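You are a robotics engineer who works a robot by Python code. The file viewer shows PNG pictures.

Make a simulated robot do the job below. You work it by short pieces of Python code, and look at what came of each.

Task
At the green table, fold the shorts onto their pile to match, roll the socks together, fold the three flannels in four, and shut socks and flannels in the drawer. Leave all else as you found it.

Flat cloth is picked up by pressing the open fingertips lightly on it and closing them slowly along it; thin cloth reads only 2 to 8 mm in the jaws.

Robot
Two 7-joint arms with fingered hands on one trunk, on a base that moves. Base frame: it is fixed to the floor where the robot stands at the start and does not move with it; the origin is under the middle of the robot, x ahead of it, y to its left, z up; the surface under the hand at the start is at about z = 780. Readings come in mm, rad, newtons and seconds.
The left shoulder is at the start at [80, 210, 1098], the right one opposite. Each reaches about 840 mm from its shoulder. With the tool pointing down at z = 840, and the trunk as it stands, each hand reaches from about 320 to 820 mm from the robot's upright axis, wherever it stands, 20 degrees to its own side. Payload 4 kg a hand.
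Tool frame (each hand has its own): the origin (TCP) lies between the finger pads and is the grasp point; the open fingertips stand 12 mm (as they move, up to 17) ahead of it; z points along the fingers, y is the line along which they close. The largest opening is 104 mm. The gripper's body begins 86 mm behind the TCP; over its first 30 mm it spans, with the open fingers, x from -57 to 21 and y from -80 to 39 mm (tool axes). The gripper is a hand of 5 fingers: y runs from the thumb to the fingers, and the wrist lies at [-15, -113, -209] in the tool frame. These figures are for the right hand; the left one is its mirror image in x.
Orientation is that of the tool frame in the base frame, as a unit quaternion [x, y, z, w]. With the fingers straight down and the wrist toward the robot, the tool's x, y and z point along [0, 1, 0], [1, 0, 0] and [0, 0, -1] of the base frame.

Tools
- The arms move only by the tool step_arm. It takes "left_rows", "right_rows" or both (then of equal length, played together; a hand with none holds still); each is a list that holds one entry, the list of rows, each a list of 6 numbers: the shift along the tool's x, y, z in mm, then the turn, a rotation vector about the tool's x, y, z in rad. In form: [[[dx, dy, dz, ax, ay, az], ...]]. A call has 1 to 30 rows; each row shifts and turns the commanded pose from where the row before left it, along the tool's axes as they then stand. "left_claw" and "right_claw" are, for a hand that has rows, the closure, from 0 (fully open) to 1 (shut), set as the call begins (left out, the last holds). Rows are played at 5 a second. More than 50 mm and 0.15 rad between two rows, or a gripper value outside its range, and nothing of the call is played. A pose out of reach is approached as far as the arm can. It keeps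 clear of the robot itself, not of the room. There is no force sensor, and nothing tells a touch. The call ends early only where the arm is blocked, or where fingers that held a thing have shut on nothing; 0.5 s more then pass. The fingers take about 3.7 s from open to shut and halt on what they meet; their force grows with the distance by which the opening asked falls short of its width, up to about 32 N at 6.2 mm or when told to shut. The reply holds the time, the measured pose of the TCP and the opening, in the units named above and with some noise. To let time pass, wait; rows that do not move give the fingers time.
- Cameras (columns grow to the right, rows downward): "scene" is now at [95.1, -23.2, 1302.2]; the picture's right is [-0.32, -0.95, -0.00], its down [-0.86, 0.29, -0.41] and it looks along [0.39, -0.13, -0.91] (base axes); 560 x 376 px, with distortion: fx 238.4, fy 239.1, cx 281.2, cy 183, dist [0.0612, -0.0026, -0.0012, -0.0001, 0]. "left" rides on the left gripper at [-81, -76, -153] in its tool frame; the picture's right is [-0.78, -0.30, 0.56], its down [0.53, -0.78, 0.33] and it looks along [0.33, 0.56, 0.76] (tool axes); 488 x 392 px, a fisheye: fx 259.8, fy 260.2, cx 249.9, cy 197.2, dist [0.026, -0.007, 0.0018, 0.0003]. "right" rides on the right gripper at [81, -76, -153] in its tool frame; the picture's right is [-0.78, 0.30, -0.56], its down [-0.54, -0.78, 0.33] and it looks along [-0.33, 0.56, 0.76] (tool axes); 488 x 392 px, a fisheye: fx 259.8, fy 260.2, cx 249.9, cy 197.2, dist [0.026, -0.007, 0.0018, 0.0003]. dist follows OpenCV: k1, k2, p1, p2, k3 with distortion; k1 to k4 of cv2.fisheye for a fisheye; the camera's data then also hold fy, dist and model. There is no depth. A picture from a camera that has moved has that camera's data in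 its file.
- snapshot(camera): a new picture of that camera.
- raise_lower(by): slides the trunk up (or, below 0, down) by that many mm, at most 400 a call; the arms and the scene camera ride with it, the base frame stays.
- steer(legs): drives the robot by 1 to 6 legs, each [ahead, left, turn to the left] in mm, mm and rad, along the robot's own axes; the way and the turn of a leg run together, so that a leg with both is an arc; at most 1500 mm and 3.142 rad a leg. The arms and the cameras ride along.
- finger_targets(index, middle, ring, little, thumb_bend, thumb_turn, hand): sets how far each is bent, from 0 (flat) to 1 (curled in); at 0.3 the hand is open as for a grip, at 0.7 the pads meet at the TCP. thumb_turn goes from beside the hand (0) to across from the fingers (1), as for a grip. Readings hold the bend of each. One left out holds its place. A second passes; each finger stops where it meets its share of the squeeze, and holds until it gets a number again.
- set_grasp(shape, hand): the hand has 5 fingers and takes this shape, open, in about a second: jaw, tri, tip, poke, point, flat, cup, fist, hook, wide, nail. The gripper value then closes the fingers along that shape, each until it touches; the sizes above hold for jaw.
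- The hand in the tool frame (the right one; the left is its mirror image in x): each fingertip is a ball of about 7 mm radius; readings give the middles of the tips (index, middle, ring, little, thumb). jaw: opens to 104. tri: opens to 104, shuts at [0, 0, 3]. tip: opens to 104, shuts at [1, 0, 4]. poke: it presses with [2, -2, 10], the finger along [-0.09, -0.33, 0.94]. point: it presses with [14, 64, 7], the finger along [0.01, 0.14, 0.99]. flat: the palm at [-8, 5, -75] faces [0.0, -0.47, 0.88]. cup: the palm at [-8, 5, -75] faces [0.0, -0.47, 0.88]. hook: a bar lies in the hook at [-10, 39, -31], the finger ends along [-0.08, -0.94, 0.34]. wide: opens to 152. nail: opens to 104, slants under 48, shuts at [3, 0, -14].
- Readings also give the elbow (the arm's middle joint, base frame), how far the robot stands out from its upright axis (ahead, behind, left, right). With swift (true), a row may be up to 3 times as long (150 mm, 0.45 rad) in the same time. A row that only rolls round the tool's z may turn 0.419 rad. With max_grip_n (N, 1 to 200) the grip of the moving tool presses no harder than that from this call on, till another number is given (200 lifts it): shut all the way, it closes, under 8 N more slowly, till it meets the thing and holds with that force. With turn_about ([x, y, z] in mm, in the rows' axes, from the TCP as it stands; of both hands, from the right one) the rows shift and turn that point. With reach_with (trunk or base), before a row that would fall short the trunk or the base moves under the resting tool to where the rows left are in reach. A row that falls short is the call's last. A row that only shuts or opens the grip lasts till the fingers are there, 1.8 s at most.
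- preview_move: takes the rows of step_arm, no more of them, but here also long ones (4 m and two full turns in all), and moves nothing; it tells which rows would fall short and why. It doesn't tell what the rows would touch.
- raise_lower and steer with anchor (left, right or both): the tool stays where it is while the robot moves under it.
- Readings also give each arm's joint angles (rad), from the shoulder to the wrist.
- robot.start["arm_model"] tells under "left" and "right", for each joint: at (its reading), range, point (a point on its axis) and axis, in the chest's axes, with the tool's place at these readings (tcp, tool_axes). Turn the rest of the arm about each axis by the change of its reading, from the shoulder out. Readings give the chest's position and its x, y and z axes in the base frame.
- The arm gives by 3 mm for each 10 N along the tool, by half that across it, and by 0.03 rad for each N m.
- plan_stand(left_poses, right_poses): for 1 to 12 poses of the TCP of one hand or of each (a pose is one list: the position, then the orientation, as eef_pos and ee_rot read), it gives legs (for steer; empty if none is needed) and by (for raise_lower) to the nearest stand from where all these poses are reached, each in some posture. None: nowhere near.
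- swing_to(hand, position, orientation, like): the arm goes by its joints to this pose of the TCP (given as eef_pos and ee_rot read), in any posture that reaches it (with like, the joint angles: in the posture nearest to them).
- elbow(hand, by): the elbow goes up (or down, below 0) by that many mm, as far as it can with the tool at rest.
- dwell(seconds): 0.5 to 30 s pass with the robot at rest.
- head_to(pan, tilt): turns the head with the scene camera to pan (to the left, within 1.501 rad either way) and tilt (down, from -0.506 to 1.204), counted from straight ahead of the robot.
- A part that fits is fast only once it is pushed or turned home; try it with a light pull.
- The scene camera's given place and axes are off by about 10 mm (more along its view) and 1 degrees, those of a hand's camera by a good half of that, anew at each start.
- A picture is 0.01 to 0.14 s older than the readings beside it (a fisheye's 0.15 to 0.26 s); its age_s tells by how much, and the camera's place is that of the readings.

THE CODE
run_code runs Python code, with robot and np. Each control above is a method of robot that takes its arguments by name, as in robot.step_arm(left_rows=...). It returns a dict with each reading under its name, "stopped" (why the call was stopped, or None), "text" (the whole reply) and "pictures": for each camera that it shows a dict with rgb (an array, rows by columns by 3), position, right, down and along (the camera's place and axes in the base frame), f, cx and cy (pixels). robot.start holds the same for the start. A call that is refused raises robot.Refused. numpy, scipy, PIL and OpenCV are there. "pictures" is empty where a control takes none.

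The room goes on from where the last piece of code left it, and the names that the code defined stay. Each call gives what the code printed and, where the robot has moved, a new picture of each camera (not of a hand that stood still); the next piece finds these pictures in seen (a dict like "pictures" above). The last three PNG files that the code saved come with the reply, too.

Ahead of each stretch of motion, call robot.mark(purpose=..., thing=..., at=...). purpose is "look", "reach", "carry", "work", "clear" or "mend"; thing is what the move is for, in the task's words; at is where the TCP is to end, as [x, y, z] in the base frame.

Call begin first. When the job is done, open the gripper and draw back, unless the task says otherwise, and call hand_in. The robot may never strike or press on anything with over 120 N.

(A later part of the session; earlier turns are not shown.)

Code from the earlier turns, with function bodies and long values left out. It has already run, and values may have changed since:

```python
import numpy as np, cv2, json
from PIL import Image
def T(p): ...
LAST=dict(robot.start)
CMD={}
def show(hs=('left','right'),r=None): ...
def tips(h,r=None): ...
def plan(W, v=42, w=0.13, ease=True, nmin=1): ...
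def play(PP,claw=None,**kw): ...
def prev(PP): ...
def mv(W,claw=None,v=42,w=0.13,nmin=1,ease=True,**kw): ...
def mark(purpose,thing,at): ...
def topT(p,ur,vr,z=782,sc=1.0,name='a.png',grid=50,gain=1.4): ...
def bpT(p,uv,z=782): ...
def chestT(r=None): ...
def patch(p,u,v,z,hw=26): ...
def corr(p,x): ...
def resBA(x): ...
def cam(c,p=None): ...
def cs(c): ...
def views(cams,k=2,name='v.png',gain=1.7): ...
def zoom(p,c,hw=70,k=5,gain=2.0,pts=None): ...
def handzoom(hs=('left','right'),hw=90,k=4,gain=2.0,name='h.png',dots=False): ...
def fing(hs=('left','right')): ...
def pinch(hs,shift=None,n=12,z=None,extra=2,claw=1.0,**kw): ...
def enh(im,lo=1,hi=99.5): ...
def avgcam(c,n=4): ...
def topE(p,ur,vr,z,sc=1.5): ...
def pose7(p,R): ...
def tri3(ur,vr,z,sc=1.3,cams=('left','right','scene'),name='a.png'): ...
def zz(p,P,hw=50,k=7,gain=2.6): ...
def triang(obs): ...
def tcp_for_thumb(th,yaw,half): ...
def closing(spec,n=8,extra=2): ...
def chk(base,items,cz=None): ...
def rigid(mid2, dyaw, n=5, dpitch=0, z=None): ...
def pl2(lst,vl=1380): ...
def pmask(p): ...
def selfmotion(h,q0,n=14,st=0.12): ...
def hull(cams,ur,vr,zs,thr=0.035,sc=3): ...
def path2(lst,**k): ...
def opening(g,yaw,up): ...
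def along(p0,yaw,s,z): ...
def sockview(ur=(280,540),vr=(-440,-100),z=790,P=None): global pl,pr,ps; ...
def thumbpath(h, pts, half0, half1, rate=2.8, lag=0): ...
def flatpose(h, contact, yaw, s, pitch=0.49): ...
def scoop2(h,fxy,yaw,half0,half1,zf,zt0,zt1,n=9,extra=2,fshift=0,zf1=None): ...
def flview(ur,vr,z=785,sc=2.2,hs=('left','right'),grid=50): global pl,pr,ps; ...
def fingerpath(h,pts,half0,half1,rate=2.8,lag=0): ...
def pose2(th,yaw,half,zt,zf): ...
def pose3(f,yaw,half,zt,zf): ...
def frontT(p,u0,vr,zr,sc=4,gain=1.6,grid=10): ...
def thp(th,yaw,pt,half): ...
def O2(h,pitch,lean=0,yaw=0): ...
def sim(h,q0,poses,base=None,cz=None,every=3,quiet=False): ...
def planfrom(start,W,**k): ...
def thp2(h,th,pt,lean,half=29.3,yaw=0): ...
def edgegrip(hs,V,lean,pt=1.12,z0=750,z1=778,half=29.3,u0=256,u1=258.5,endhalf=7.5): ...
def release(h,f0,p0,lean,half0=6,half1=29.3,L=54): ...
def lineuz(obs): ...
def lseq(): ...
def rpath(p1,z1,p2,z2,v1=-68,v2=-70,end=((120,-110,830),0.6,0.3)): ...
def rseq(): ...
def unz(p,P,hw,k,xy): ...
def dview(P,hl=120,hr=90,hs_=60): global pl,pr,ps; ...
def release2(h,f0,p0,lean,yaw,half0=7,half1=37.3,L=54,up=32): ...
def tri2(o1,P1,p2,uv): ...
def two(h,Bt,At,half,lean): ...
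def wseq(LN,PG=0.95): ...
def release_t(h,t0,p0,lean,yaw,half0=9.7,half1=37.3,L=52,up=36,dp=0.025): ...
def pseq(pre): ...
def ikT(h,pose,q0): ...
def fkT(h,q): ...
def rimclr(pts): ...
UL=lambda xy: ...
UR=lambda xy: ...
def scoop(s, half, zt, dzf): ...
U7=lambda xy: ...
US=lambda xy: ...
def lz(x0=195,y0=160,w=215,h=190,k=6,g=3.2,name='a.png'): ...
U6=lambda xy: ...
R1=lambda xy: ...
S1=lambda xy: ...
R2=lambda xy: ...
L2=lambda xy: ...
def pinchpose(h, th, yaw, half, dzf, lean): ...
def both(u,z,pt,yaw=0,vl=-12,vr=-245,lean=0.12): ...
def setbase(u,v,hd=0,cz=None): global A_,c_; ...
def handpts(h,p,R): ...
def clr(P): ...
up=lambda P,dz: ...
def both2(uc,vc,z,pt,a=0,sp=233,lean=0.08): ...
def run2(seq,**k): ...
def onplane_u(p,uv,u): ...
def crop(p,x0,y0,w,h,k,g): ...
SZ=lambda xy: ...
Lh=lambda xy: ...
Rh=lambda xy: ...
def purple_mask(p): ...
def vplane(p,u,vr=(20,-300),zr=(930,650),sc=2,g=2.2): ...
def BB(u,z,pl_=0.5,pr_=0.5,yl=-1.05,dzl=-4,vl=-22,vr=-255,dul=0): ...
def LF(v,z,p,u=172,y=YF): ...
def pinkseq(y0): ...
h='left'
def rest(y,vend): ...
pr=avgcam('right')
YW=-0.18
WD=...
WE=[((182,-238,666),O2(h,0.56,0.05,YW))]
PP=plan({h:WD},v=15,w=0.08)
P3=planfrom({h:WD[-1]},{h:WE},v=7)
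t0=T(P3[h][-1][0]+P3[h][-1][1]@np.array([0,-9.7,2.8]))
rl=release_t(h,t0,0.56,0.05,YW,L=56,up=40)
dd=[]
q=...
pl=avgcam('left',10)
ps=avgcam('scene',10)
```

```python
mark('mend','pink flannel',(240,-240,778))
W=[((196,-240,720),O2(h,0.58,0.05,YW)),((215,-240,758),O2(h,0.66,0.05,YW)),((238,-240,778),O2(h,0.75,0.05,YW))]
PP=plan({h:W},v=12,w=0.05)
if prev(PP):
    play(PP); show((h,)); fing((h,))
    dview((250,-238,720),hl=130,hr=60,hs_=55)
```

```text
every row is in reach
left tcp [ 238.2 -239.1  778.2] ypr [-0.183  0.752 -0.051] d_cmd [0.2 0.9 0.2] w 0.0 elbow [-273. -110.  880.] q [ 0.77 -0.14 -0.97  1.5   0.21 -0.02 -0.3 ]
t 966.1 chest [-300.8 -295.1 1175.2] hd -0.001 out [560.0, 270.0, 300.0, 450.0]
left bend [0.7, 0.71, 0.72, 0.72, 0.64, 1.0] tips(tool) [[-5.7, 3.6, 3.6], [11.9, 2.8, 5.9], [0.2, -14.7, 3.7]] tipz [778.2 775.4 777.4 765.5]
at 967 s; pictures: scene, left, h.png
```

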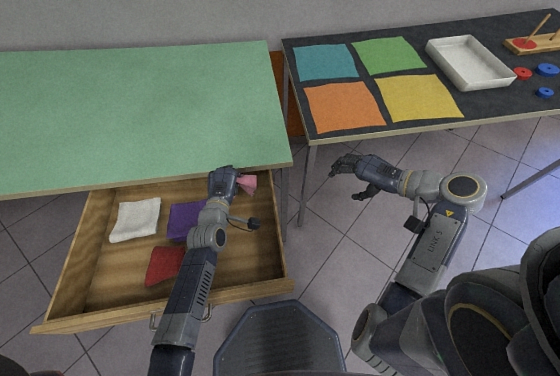

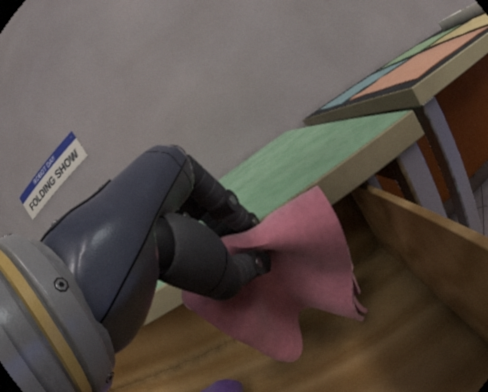

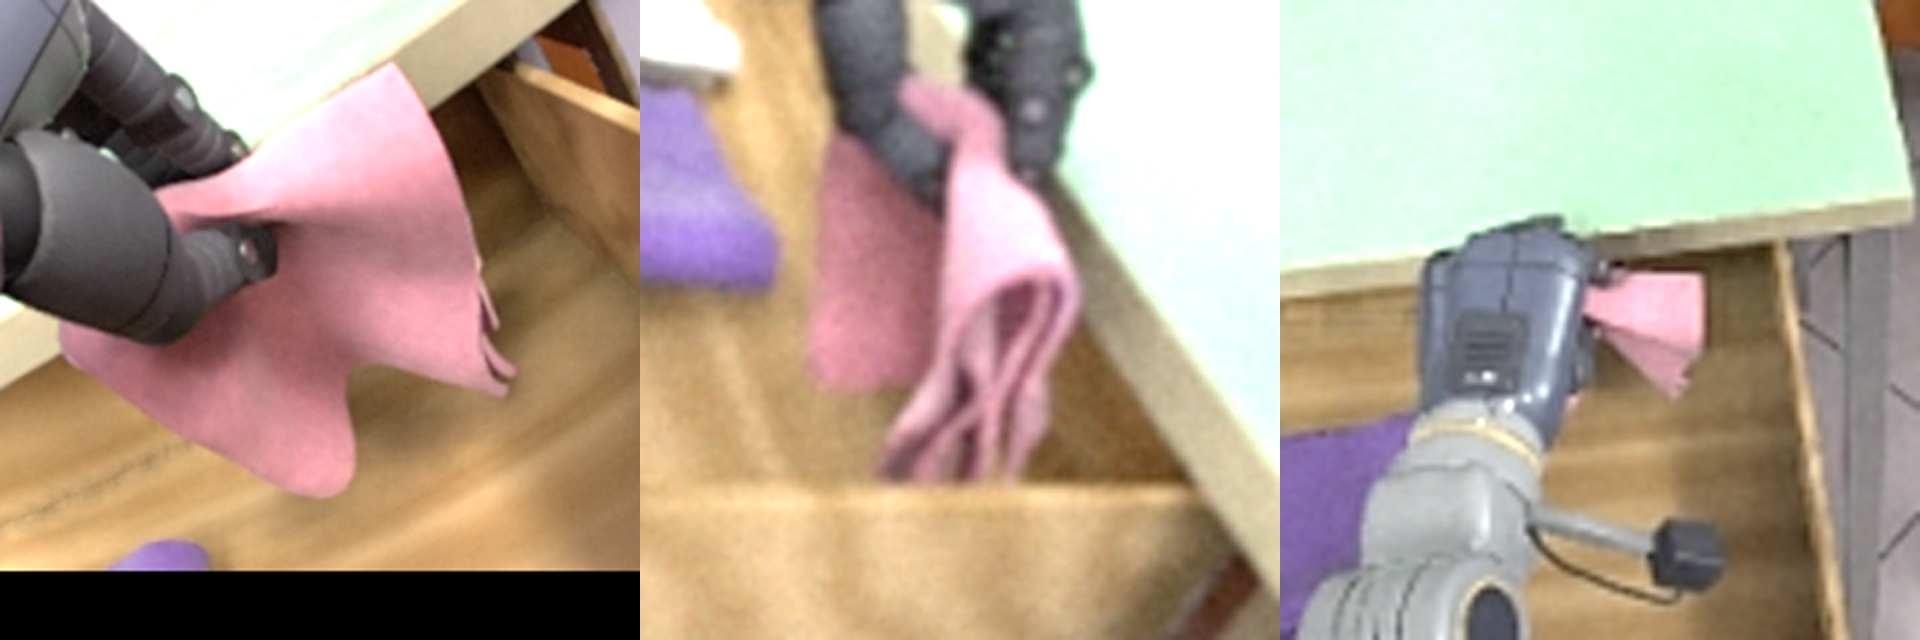

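```python
P0=(250,-238,720)
Lx=lambda xy:unz(pl,P0,130,640/260,xy); Rx=lambda xy:unz(pr,P0,60,640/120,(xy[0]-640,xy[1])); Sx=lambda xy:unz(ps,P0,55,640/110,(xy[0]-1280,xy[1]))
print('left low',triang([(pl,Lx((325,495))),(pr,Rx((830,388)))]),triang([(pl,Lx((335,490))),(ps,Sx((1572,405)))]))
print('right low',triang([(pl,Lx((505,395))),(ps,Sx((1677,397)))]),triang([(pl,Lx((505,395))),(pr,Rx((878,470)))]))
print('left mid',triang([(pl,Lx((62,335))),(pr,Rx((835,135)))]))
print(LAST['left_fingertips'], np.round(tips(h),1))
pr=avgcam('right',12); Image.fromarray(np.hstack([zz(pl,P0,100,4,3.2),zz(pr,(250,-238,740),50,8,3.2)])).save('h.png')
```

```text
left low (array([ 242.2, -195.6,  650.3]), [0.1, 0.1]) (array([ 224.8, -210.9,  671.5]), [3.1, 0.8])
right low (array([ 225.6, -275.2,  666.6]), [1.3, 0.3]) (array([ 212.3, -276.6,  683.3]), [2.2, 0.9])
left mid (array([ 179.9, -211.6,  783.6]), [22.7, 7.3])
[[-5.7, 3.6, 3.6], [11.9, 2.8, 5.9], [28.7, 0.1, -0.2], [41.9, 1.9, -13.1], [0.2, -14.7, 3.7]] [[ 241.9 -245.8  778.2]
 [ 246.7 -228.9  775.4]
 [ 244.3 -211.1  777.4]
 [ 239.9 -196.2  787.5]
 [ 230.1 -237.6  765.5]]
at 967 s; pictures: h.png
```

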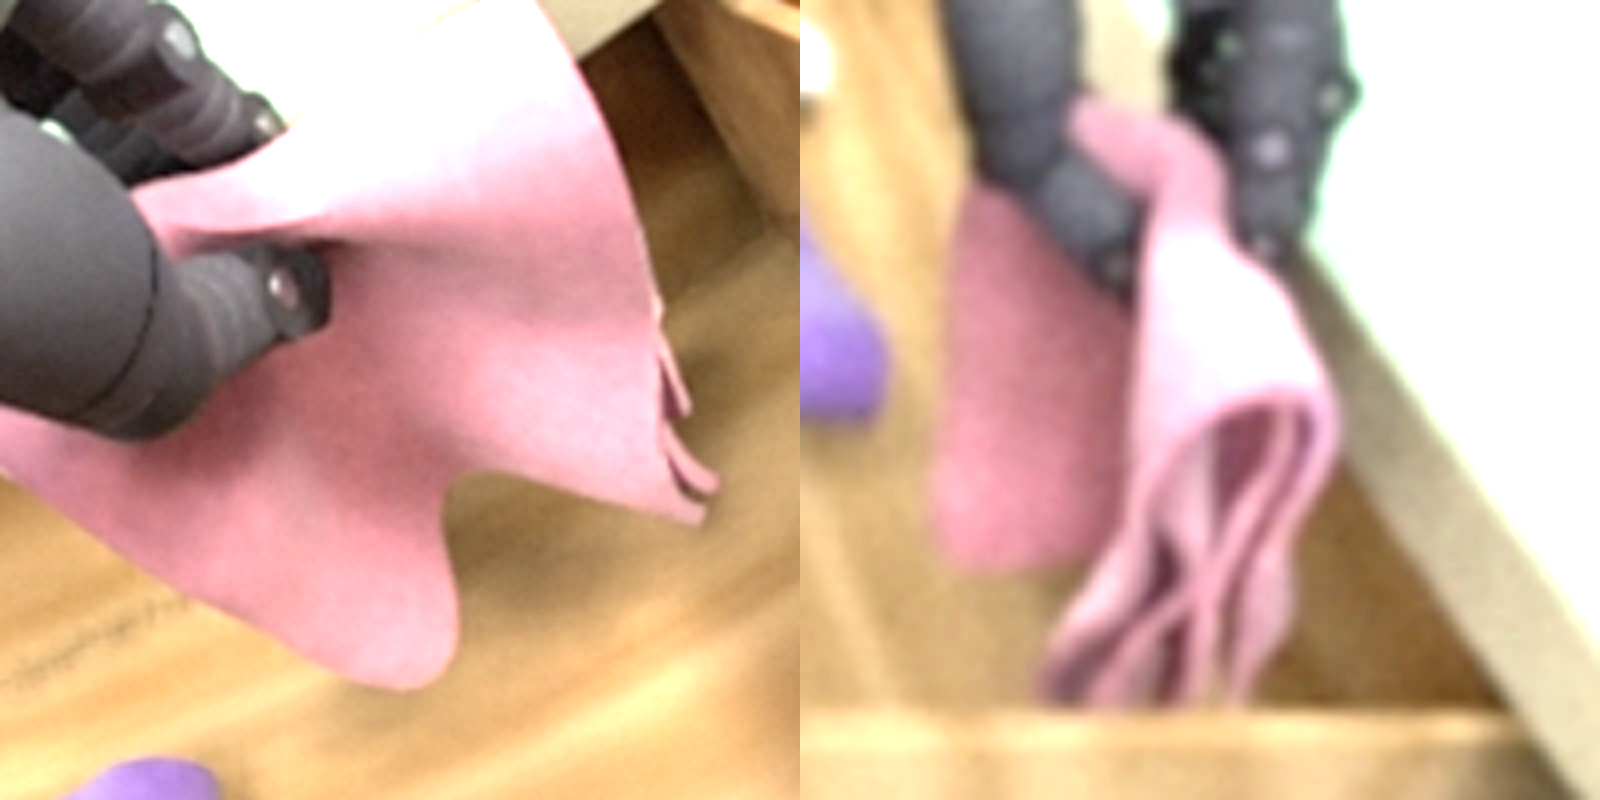

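```python
W=[((234,-240,775),O2(h,0.92,0.05,YW)),((208,-240,765),O2(h,0.92,0.05,YW)),((182,-240,755),O2(h,0.84,0.05,YW))]
W2=[((157,-240,738),O2(h,0.72,0.05,YW)),((137,-240,710),O2(h,0.6,0.05,YW)),((122,-240,685),O2(h,0.5,0.05,YW)),((114,-240,667),O2(h,0.43,0.05,YW))]
PP=plan({h:W},v=9,w=0.05); P3=planfrom({h:W[-1]},{h:W2},v=12)
def fclr(h,rows):
    q=LAST[h+'_joint angles']; dd=[]
    for pz in rows:
        q,_,_=sim(h,q,[pz],quiet=True); pts=fkT(h,q)[2]; dd.append(round(clr(np.linspace(pts[4],pts[5],20))))
    return dd
c_,A_=chestT(); print(fclr(h,PP[h]+P3[h])); print([round(clr(handpts(h,T(p),R)[18:])) for p,R in PP[h]+P3[h]])
if prev({h:PP[h]+P3[h]}):
    mark('mend','pink flannel',(114,-240,667))
    play(PP); show((h,))
    dview((200,-238,705),hl=120,hr=55,hs_=55)
```

```text
[113, 105, 94, 83, 78, 73, 68, 66, 66, 66, 66, 67, 69, 72, 72, 71, 70, 69, 67, 65, 62, 61]
[87, 77, 66, 56, 47, 38, 30, 25, 25, 26, 28, 31, 36, 41, 45, 46, 42, 38, 34, 30, 27, 26]
every row is in reach
left tcp [ 181.9 -238.9  755.7] ypr [-0.183  0.843 -0.05 ] d_cmd [-0.1  1.1  0.7] w 0.0 elbow [-322. -105.  893.] q [ 0.29 -0.29 -0.5   1.48 -0.06  0.26 -0.05]
t 969.3 chest [-301.2 -295.  1175.2] hd -0.001 out [510.0, 270.0, 290.0, 450.0]
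at 969 s; pictures: scene, left, h.png
```

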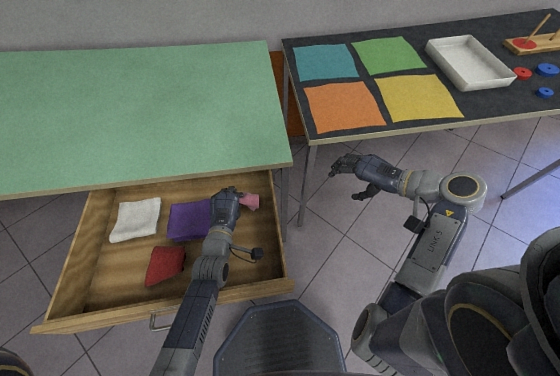

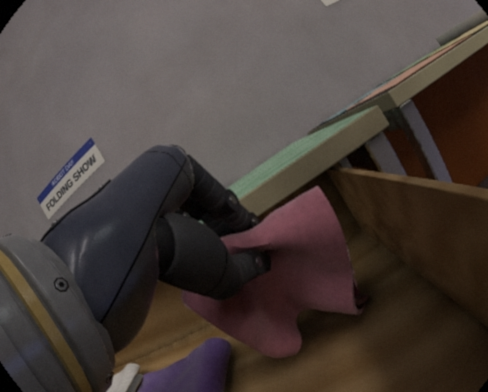

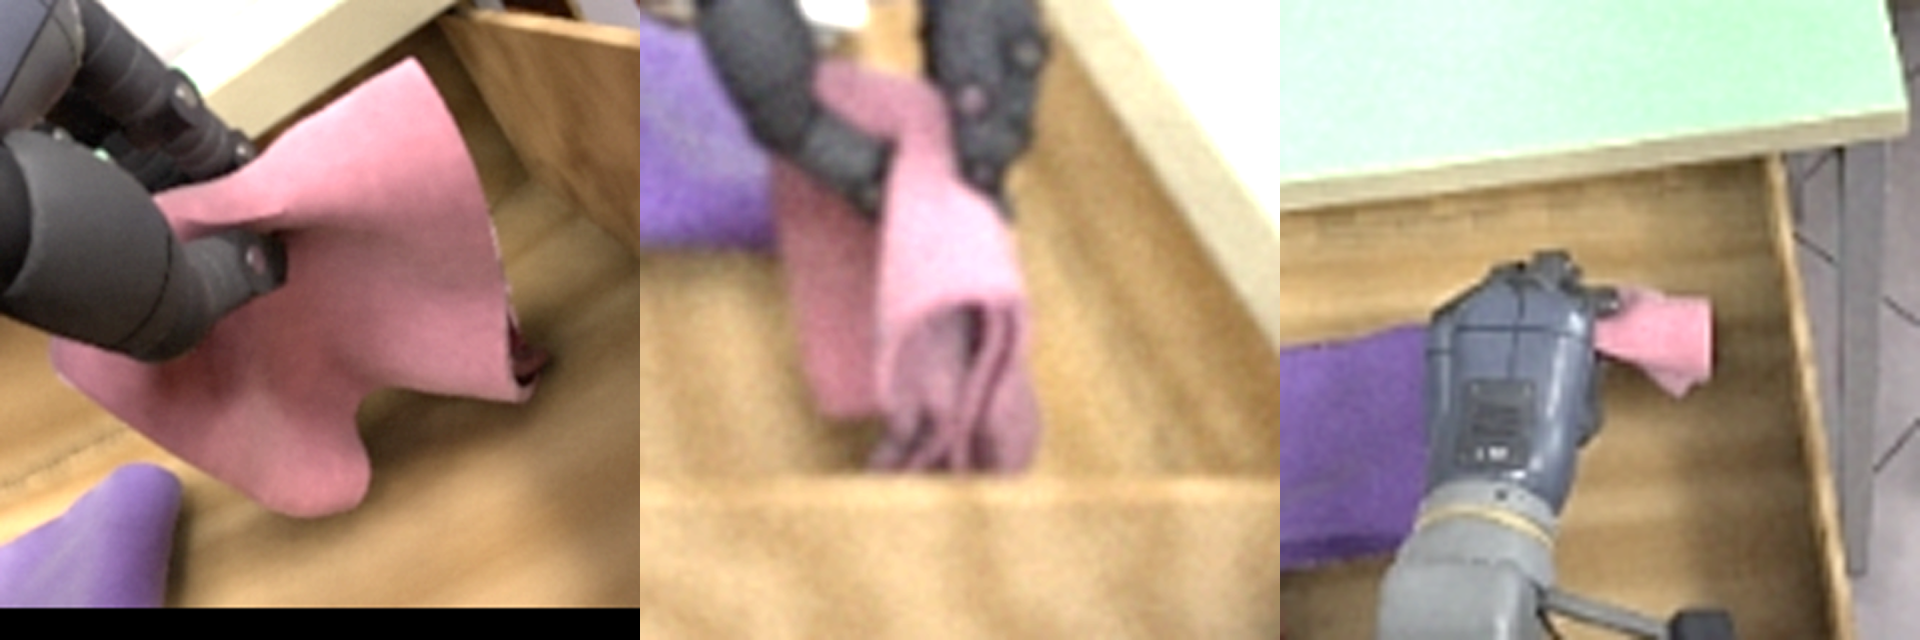

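```python
P0=(200,-238,705)
Lx=lambda xy:unz(pl,P0,120,640/240,xy); Rx=lambda xy:unz(pr,P0,55,640/110,(xy[0]-640,xy[1])); Sx=lambda xy:unz(ps,P0,55,640/110,(xy[0]-1280,xy[1]))
print('left low',triang([(pl,Lx((325,515))),(pr,Rx((835,415)))]))
print('right low',triang([(pl,Lx((515,402))),(ps,Sx((1678,397)))]))
for xy in ((275,505),(320,516),(368,470),(362,400),(400,388),(515,402),(550,355)): print(xy,np.round(bpT(pl,Lx(xy),646)[0]))
pl=avgcam('left',10); Image.fromarray(zz(pl,(195,-245,670),75,7,3.8)).save('h.png')
```

```text
left low (array([ 198.6, -196.2,  630.6]), [2.9, 1.4])
right low (array([ 170.8, -274.2,  660.5]), [1.8, 0.4])
(275, 505) [ 203. -182.  646.]
(320, 516) [ 186. -200.  646.]
(368, 470) [ 196. -220.  646.]
(362, 400) [ 237. -224.  646.]
(400, 388) [ 231. -240.  646.]
(515, 402) [ 188. -275.  646.]
(550, 355) [ 199. -294.  646.]
at 969 s; pictures: h.png
```

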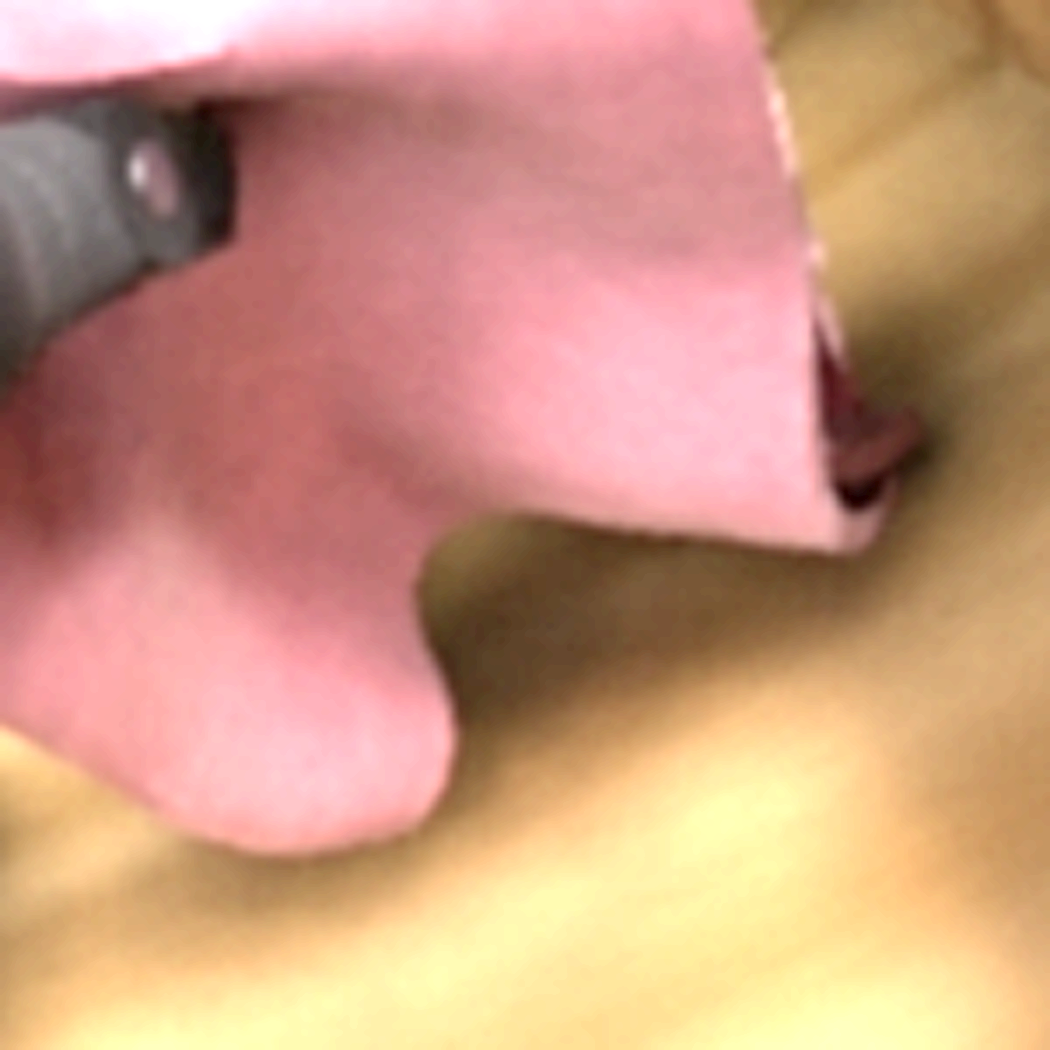

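```python
W=[((172,-240,743),O2(h,0.82,0.05,YW)),((150,-240,738),O2(h,0.79,0.05,YW)),((124,-240,733),O2(h,0.72,0.05,YW))]
PP=plan({h:W},v=7,w=0.05); print(fclr(h,PP[h])); print([round(clr(handpts(h,T(p),R)[18:])) for p,R in PP[h]])
if prev(PP):
    play(PP); show((h,))
    dview((150,-238,690),hl=120,hr=55,hs_=55)
    Image.fromarray(zz(pl,(145,-245,665),75,7,3.8)).save('a.png')
```

```text
[64, 60, 57, 55, 55, 56, 57, 60, 63, 65, 67]
[26, 23, 21, 22, 24, 27, 33, 33, 33, 33, 33]
every row is in reach
left tcp [ 124.  -239.5  734.2] ypr [-0.183  0.723 -0.053] d_cmd [0.  0.5 1.2] w 0.0 elbow [-368. -108.  913.] q [ 0.22 -0.45 -0.42  1.58 -0.1   0.2  -0.05]
t 971.9 chest [-301.4 -295.  1175.2] hd -0.001 out [480.0, 270.0, 290.0, 450.0]
at 972 s; pictures: scene, left, h.png, a.png
```

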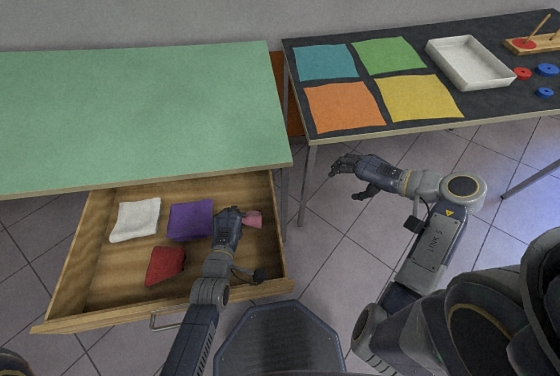

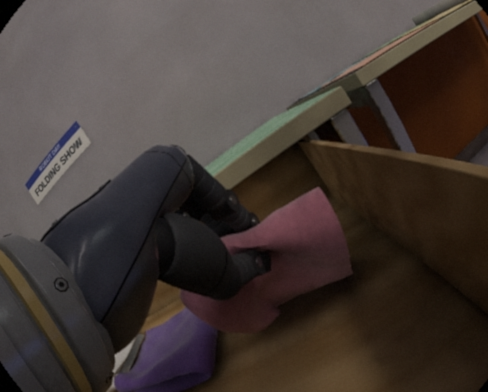

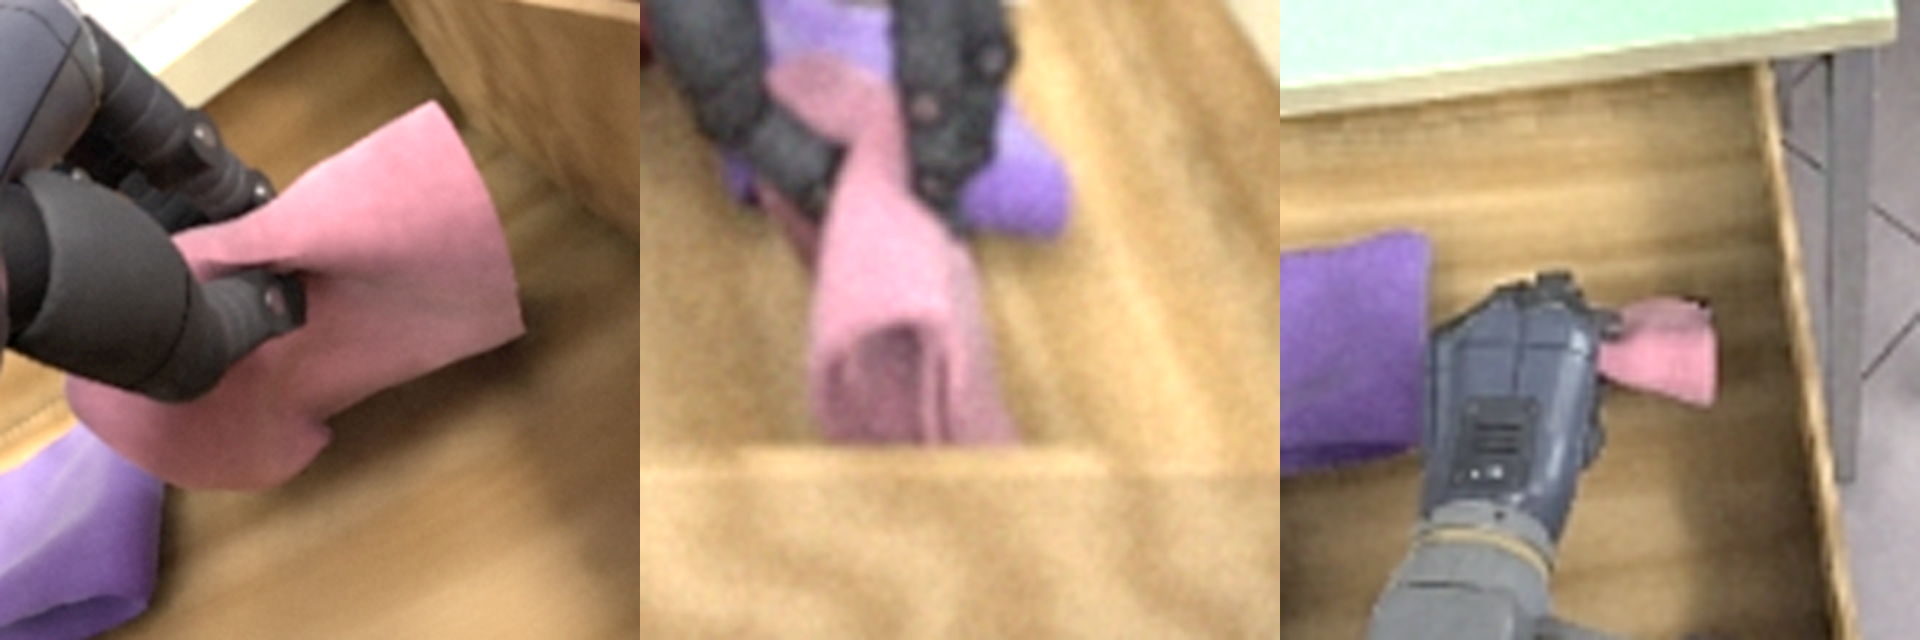

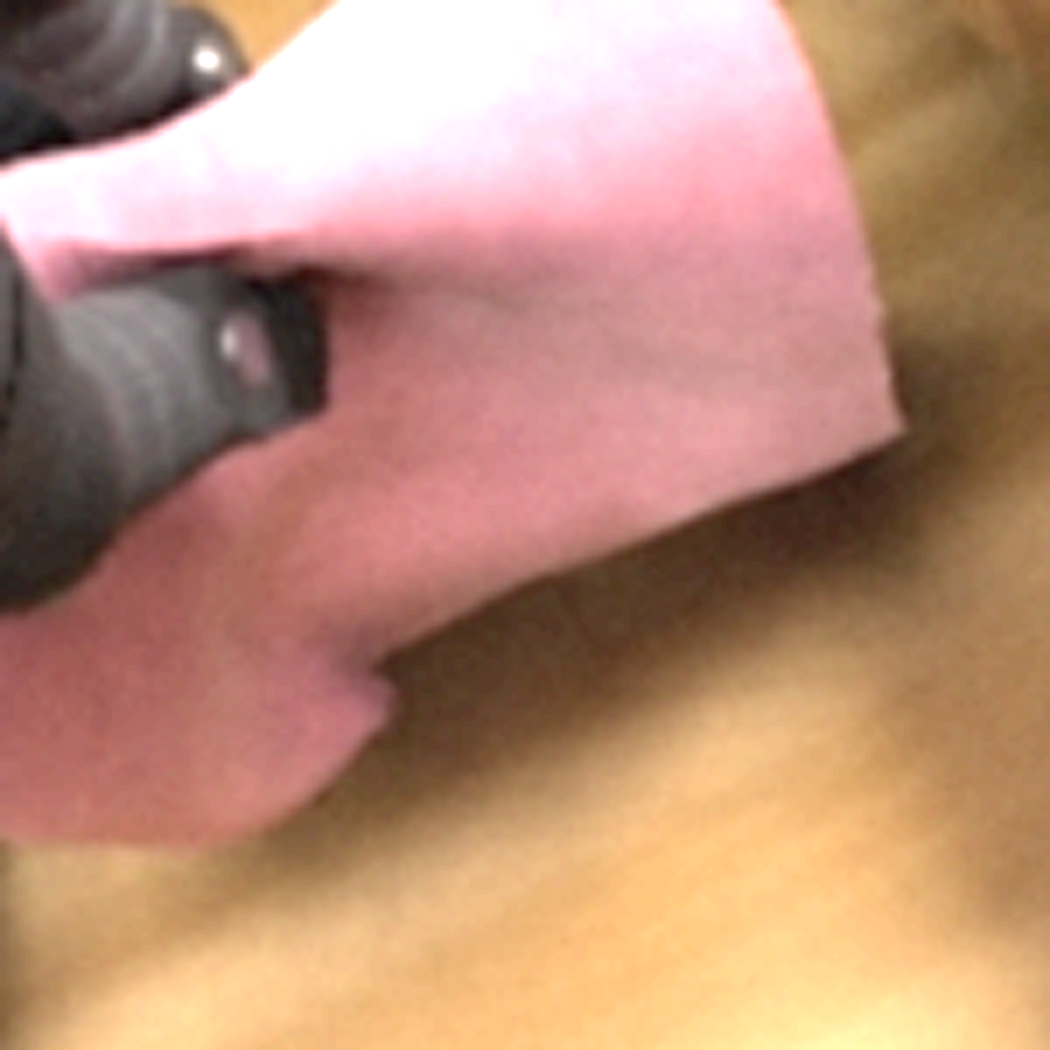

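```python
P1=(145,-245,665); Lz=lambda xy:unz(pl,P1,75,7,xy)
for xy in ((20,838),(200,848),(300,800),(392,712),(385,680),(372,665),(600,555),(905,430)): print(xy,[np.round(bpT(pl,Lz(xy),z)[0]).tolist() for z in (646,660,680)])
pl=avgcam('left',14); im=zz(pl,(150,-205,660),50,10,5.0); Image.fromarray(im).save('a.png')
print(np.round(T(pl['position'])))
```

```text
(20, 838) [[168.0, -147.0, 646.0], [148.0, -159.0, 660.0], [121.0, -176.0, 680.0]]
(200, 848) [[145.0, -180.0, 646.0], [127.0, -189.0, 660.0], [103.0, -202.0, 680.0]]
(300, 800) [[144.0, -197.0, 646.0], [126.0, -204.0, 660.0], [102.0, -215.0, 680.0]]
(392, 712) [[151.0, -213.0, 646.0], [133.0, -219.0, 660.0], [107.0, -228.0, 680.0]]
(385, 680) [[158.0, -213.0, 646.0], [139.0, -219.0, 660.0], [113.0, -228.0, 680.0]]
(372, 665) [[163.0, -211.0, 646.0], [144.0, -218.0, 660.0], [116.0, -226.0, 680.0]]
(600, 555) [[156.0, -248.0, 646.0], [138.0, -251.0, 660.0], [112.0, -255.0, 680.0]]
(905, 430) [[142.0, -291.0, 646.0], [125.0, -290.0, 660.0], [100.0, -289.0, 680.0]]
[ -47. -280.  800.]
at 972 s; pictures: a.png
```

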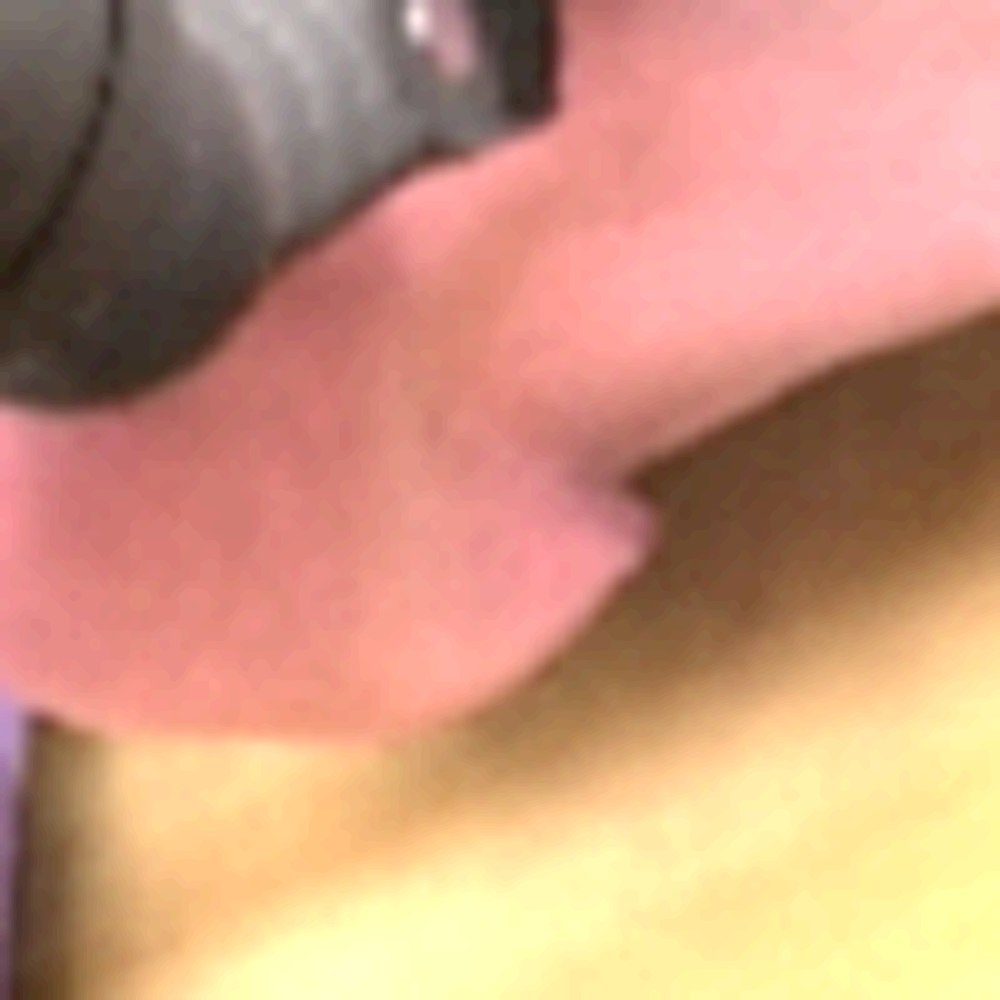

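```python
W=[((114,-255,727),O2(h,0.68,0.05,YW)),((100,-269,712),O2(h,0.58,0.05,YW))]
PP=plan({h:W},v=7,w=0.05); print(fclr(h,PP[h])); print([round(clr(handpts(h,T(p),R)[18:])) for p,R in PP[h]])
if prev(PP):
    play(PP); show((h,))
    dview((135,-255,680),hl=120,hr=55,hs_=55)
    Image.fromarray(zz(pl,(130,-245,660),75,7,4.2)).save('a.png')
```

```text
[68, 69, 70, 72, 75, 76, 77, 78]
[34, 34, 35, 36, 37, 38, 38, 38]
every row is in reach
left tcp [ 100.8 -268.8  712.6] ypr [-0.176  0.579 -0.05 ] d_cmd [0.8 0.2 0.6] w 0.0 elbow [-378. -147.  926.] q [ 0.45 -0.54 -0.62  1.6  -0.12  0.06 -0.16]
t 974.0 chest [-301.4 -295.2 1175.2] hd -0.001 out [480.0, 270.0, 300.0, 450.0]
at 974 s; pictures: scene, left, h.png, a.png
```

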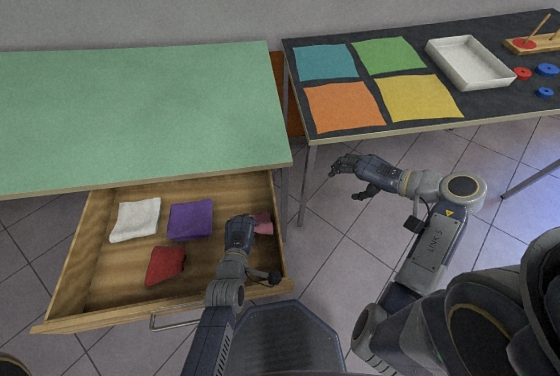

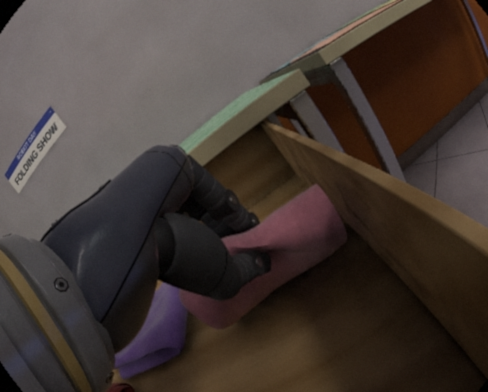

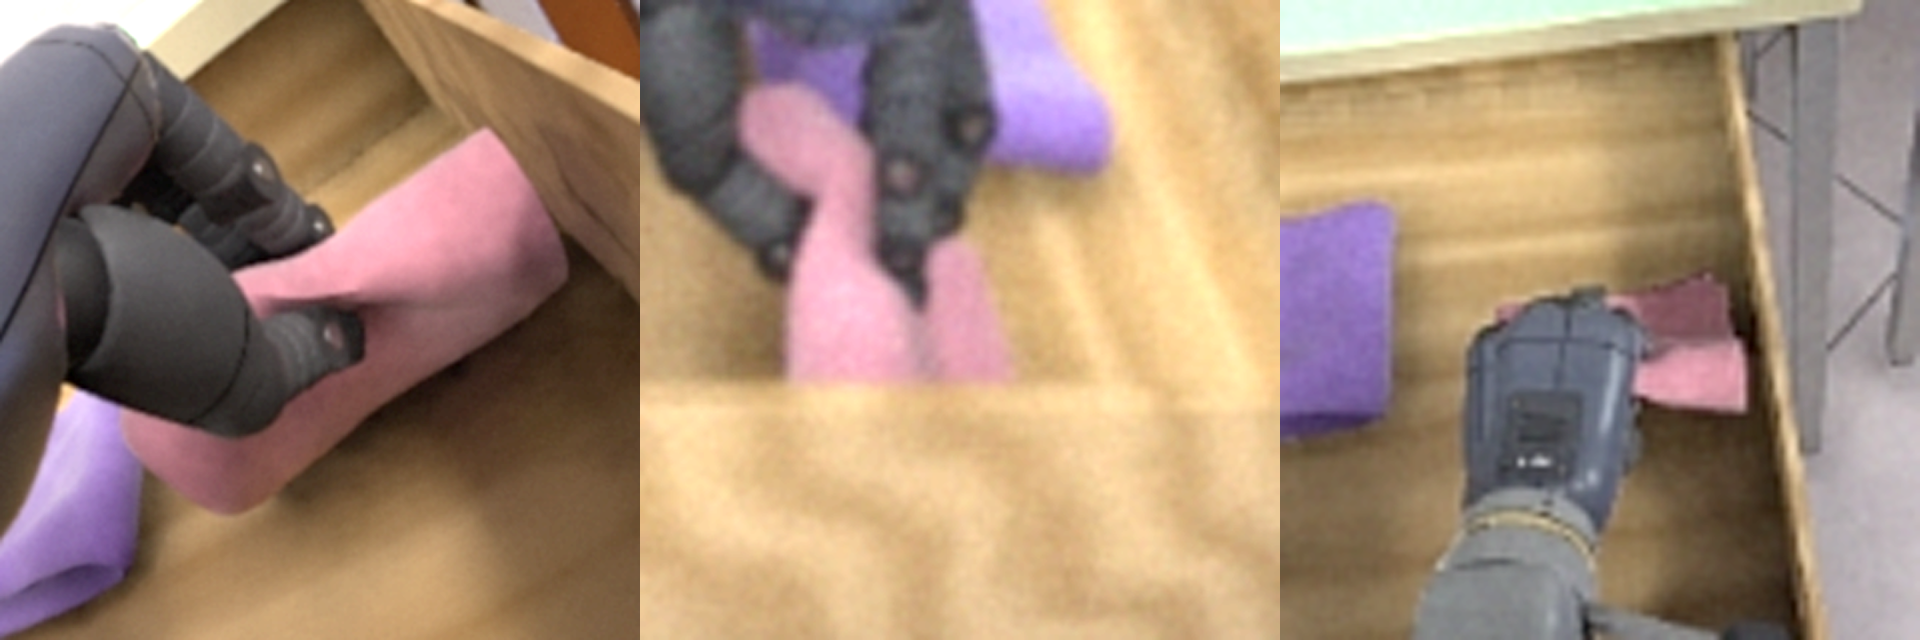

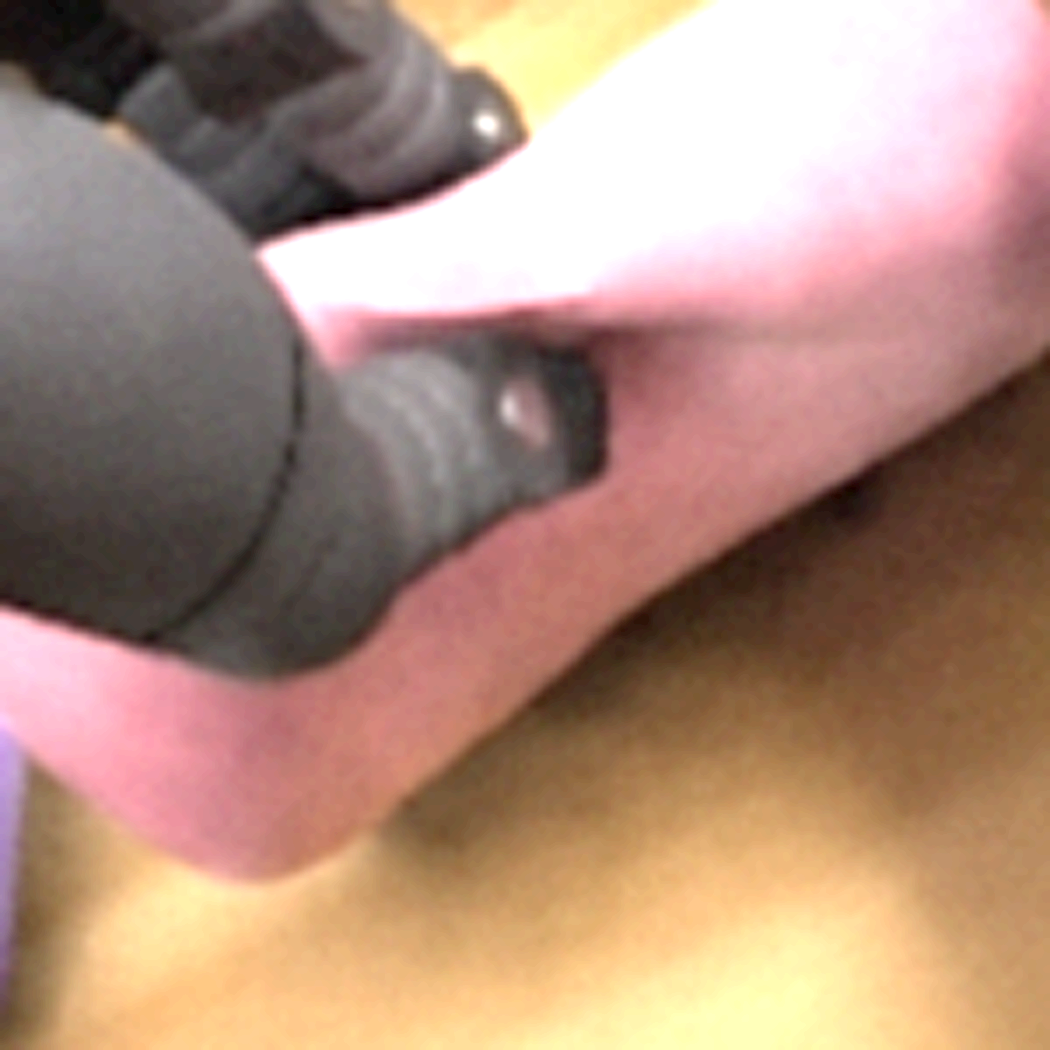

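```python
W=[((86,-267,689),O2(h,0.47,0.05,YW)),((76,-265,667),O2(h,0.38,0.05,YW))]
PP=plan({h:W},v=8,w=0.05); print(fclr(h,PP[h])); print([round(clr(handpts(h,T(p),R)[18:])) for p,R in PP[h]])
# underside of the palm and wrist against the front panel
def under(p,R): return np.array([T(p+R@np.array([x,y,z])) for x in (-10,15,45) for y,z in ((-62,-50),(-80,-100),(-95,-125),(-115,-150),(-138,-172))])
def dpanel(P): return np.min(np.hypot(np.maximum(0,np.maximum(-84-P[:,0],P[:,0]+66)),np.maximum(0,P[:,2]-748)))
print([round(dpanel(under(p,R))) for p,R in PP[h]])
t0=T(PP[h][-1][0]+PP[h][-1][1]@np.array([0,-9.7,2.8])); rl=release_t(h,t0,0.38,0.05,YW,L=52,up=40,dp=0.035)
print(t0,[round(dpanel(under(p,R))) for p,R in rl],[round(clr(handpts(h,T(p),R)[18:])) for p,R in rl])
print(sim(h,LAST['left_joint angles'],PP[h]+rl,every=4)); prev({h:PP[h]+rl})
```

```text
[78, 78, 78, 77, 76, 74, 73, 72]
[38, 36, 33, 30, 27, 23, 21, 19]
[24, 22, 19, 16, 13, 11, 9, 9]
[  68.13295687 -263.71067761  660.80506012] [10, 13, 14, 13, 15, 18, 21, 25, 30, 34, 45, 52] [20, 22, 24, 24, 28, 32, 35, 39, 46, 56, 71, 88]
   left 3 [  87. -267.  690.] [ 0.49 -0.55 -0.63  1.59 -0.13 -0.03 -0.17] el [-379. -153.  927.] e 0.1 m 0.6
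   left 7 [  76. -265.  667.] [ 0.53 -0.55 -0.65  1.56 -0.14 -0.11 -0.18] el [-375. -159.  927.] e 0.0 m 0.61
   left 11 [  79. -266.  671.] [ 0.54 -0.54 -0.66  1.57 -0.14 -0.13 -0.18] el [-374. -160.  926.] e 0.0 m 0.61
   left 15 [  64. -263.  672.] [ 0.61 -0.58 -0.7   1.66 -0.18 -0.34 -0.19] el [-375. -175.  933.] e 0.2 m 0.57
   left 19 [  53. -261.  707.] [ 0.72 -0.62 -0.82  1.82 -0.28 -0.66 -0.18] el [-372. -195.  939.] e 0.0 m 0.53
(array([ 0.7221686 , -0.62025505, -0.82186529,  1.82361689, -0.2762776 ,
       -0.65687273, -0.17720682]), np.float64(0.53), np.float64(0.3))
every row is in reach
at 974 s; pictures: scene
```

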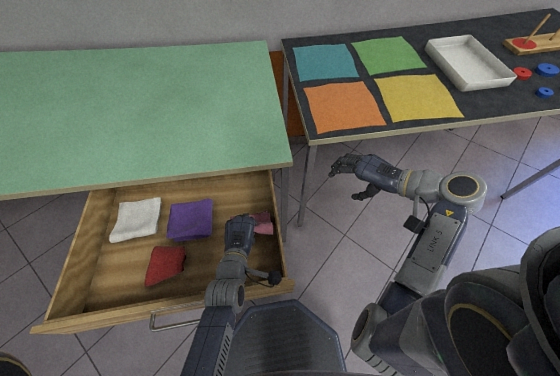

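```python
W=[((87,-267,689),O2(h,0.45,0.05,YW)),((78,-265,667),O2(h,0.35,0.05,YW))]
mark('carry','pink flannel',(78,-265,667))
mv({h:W},v=8,w=0.05); show((h,)); print(np.round(tips(h),1))
dview((120,-255,665),hl=120,hr=55,hs_=55)
topT(ps,(20,260),(-340,-120),z=655,sc=3.5,name='a.png',grid=20,gain=2)
```

```text
left tcp [  78.3 -264.4  668.6] ypr [-0.181  0.35  -0.048] d_cmd [0.3 0.6 1.6] w 0.0 elbow [-372. -154.  924.] q [ 0.51 -0.53 -0.65  1.59 -0.28 -0.18 -0.01]
t 976.5 chest [-301.7 -295.4 1174.8] hd -0.001 out [480.0, 270.0, 300.0, 450.0]
[[  81.9 -271.3  666.5]
 [  84.4 -253.9  663.5]
 [  84.  -236.3  667.5]
 [  84.  -222.3  679.6]
 [  64.5 -261.4  660.6]]
at 976 s; pictures: scene, left, h.png, a.png
```

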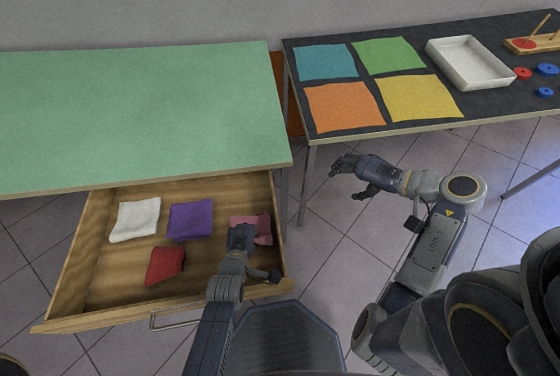

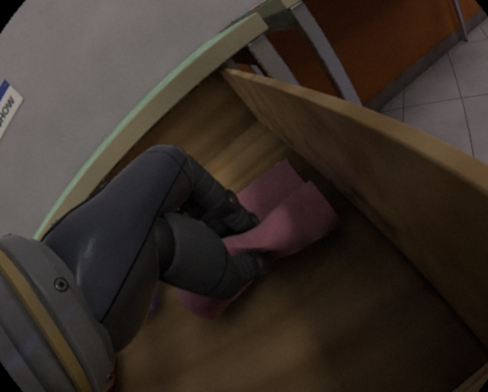

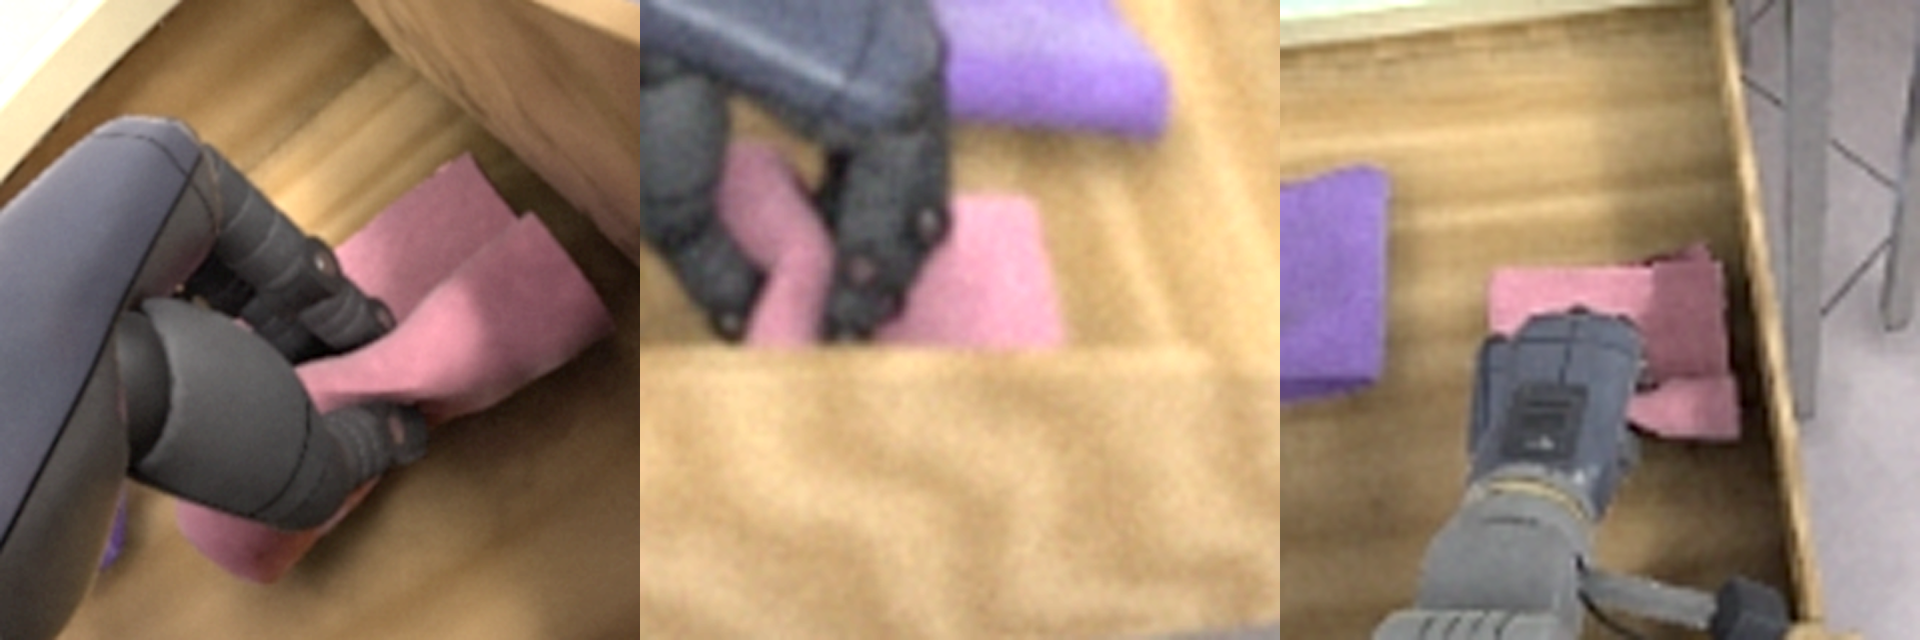

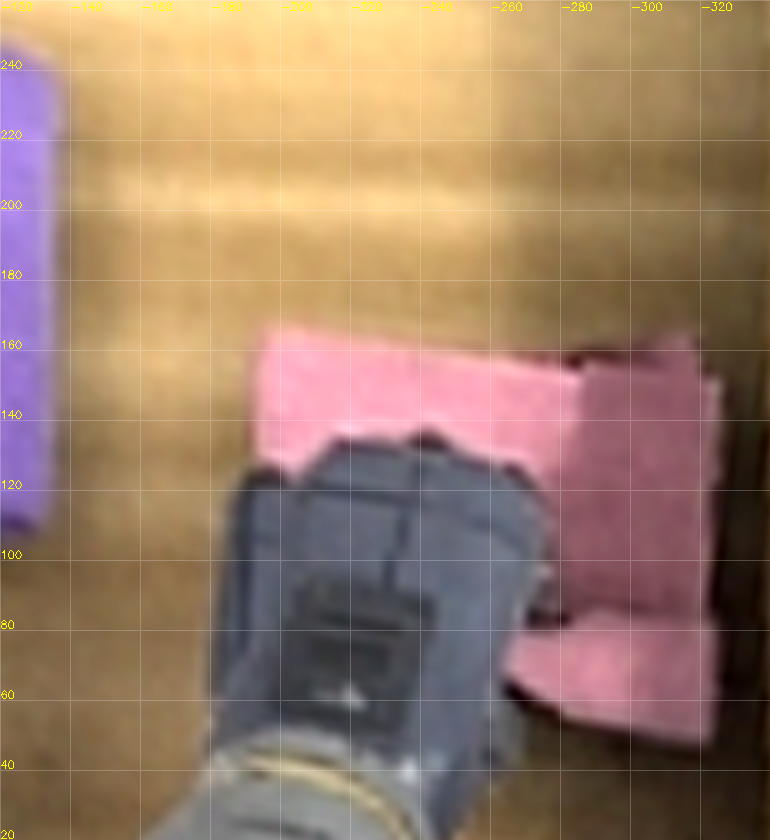

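```python
t0=T(CMD[h][0]+CMD[h][1]@np.array([0,-11,2.8]))
rl=release_t(h,t0,0.35,0.05,YW,half0=9.7,L=54,up=44,dp=0.035)
print(t0,[round(dpanel(under(p,R))) for p,R in rl],[round(clr(handpts(h,T(p),R)[18:])) for p,R in rl])
if prev({h:rl}):
    mark('clear','pink flannel',T(rl[-1][0]))
    play({h:rl},{h:1-60/104}); show((h,))
    dview((100,-255,660),hl=120,hr=55,hs_=55)
    Image.fromarray(np.hstack([topT(ps,(0,240),(-340,-120),z=655,sc=3.5,name=None,grid=20,gain=2),topT(pl,(0,240),(-340,-120),z=655,sc=3.5,name=None,grid=20,gain=3.5)])).save('a.png')
```

```text
[  68.75221266 -263.45942424  660.60116764] [14, 17, 18, 17, 19, 22, 24, 28, 32, 37, 49, 53] [25, 27, 28, 28, 32, 35, 38, 42, 49, 60, 75, 94]
every row is in reach
left tcp [  52.1 -260.   711.3] ypr [-0.178  0.074 -0.052] d_cmd [0.  0.2 1.3] w 60.3 elbow [-365. -149.  918.] q [ 0.52 -0.5  -0.78  1.85 -0.33 -0.76  0.06]
t 980.2 chest [-301.2 -295.3 1175.3] hd -0.001 out [480.0, 270.0, 300.0, 450.0]
at 980 s; pictures: scene, left, h.png, a.png
```

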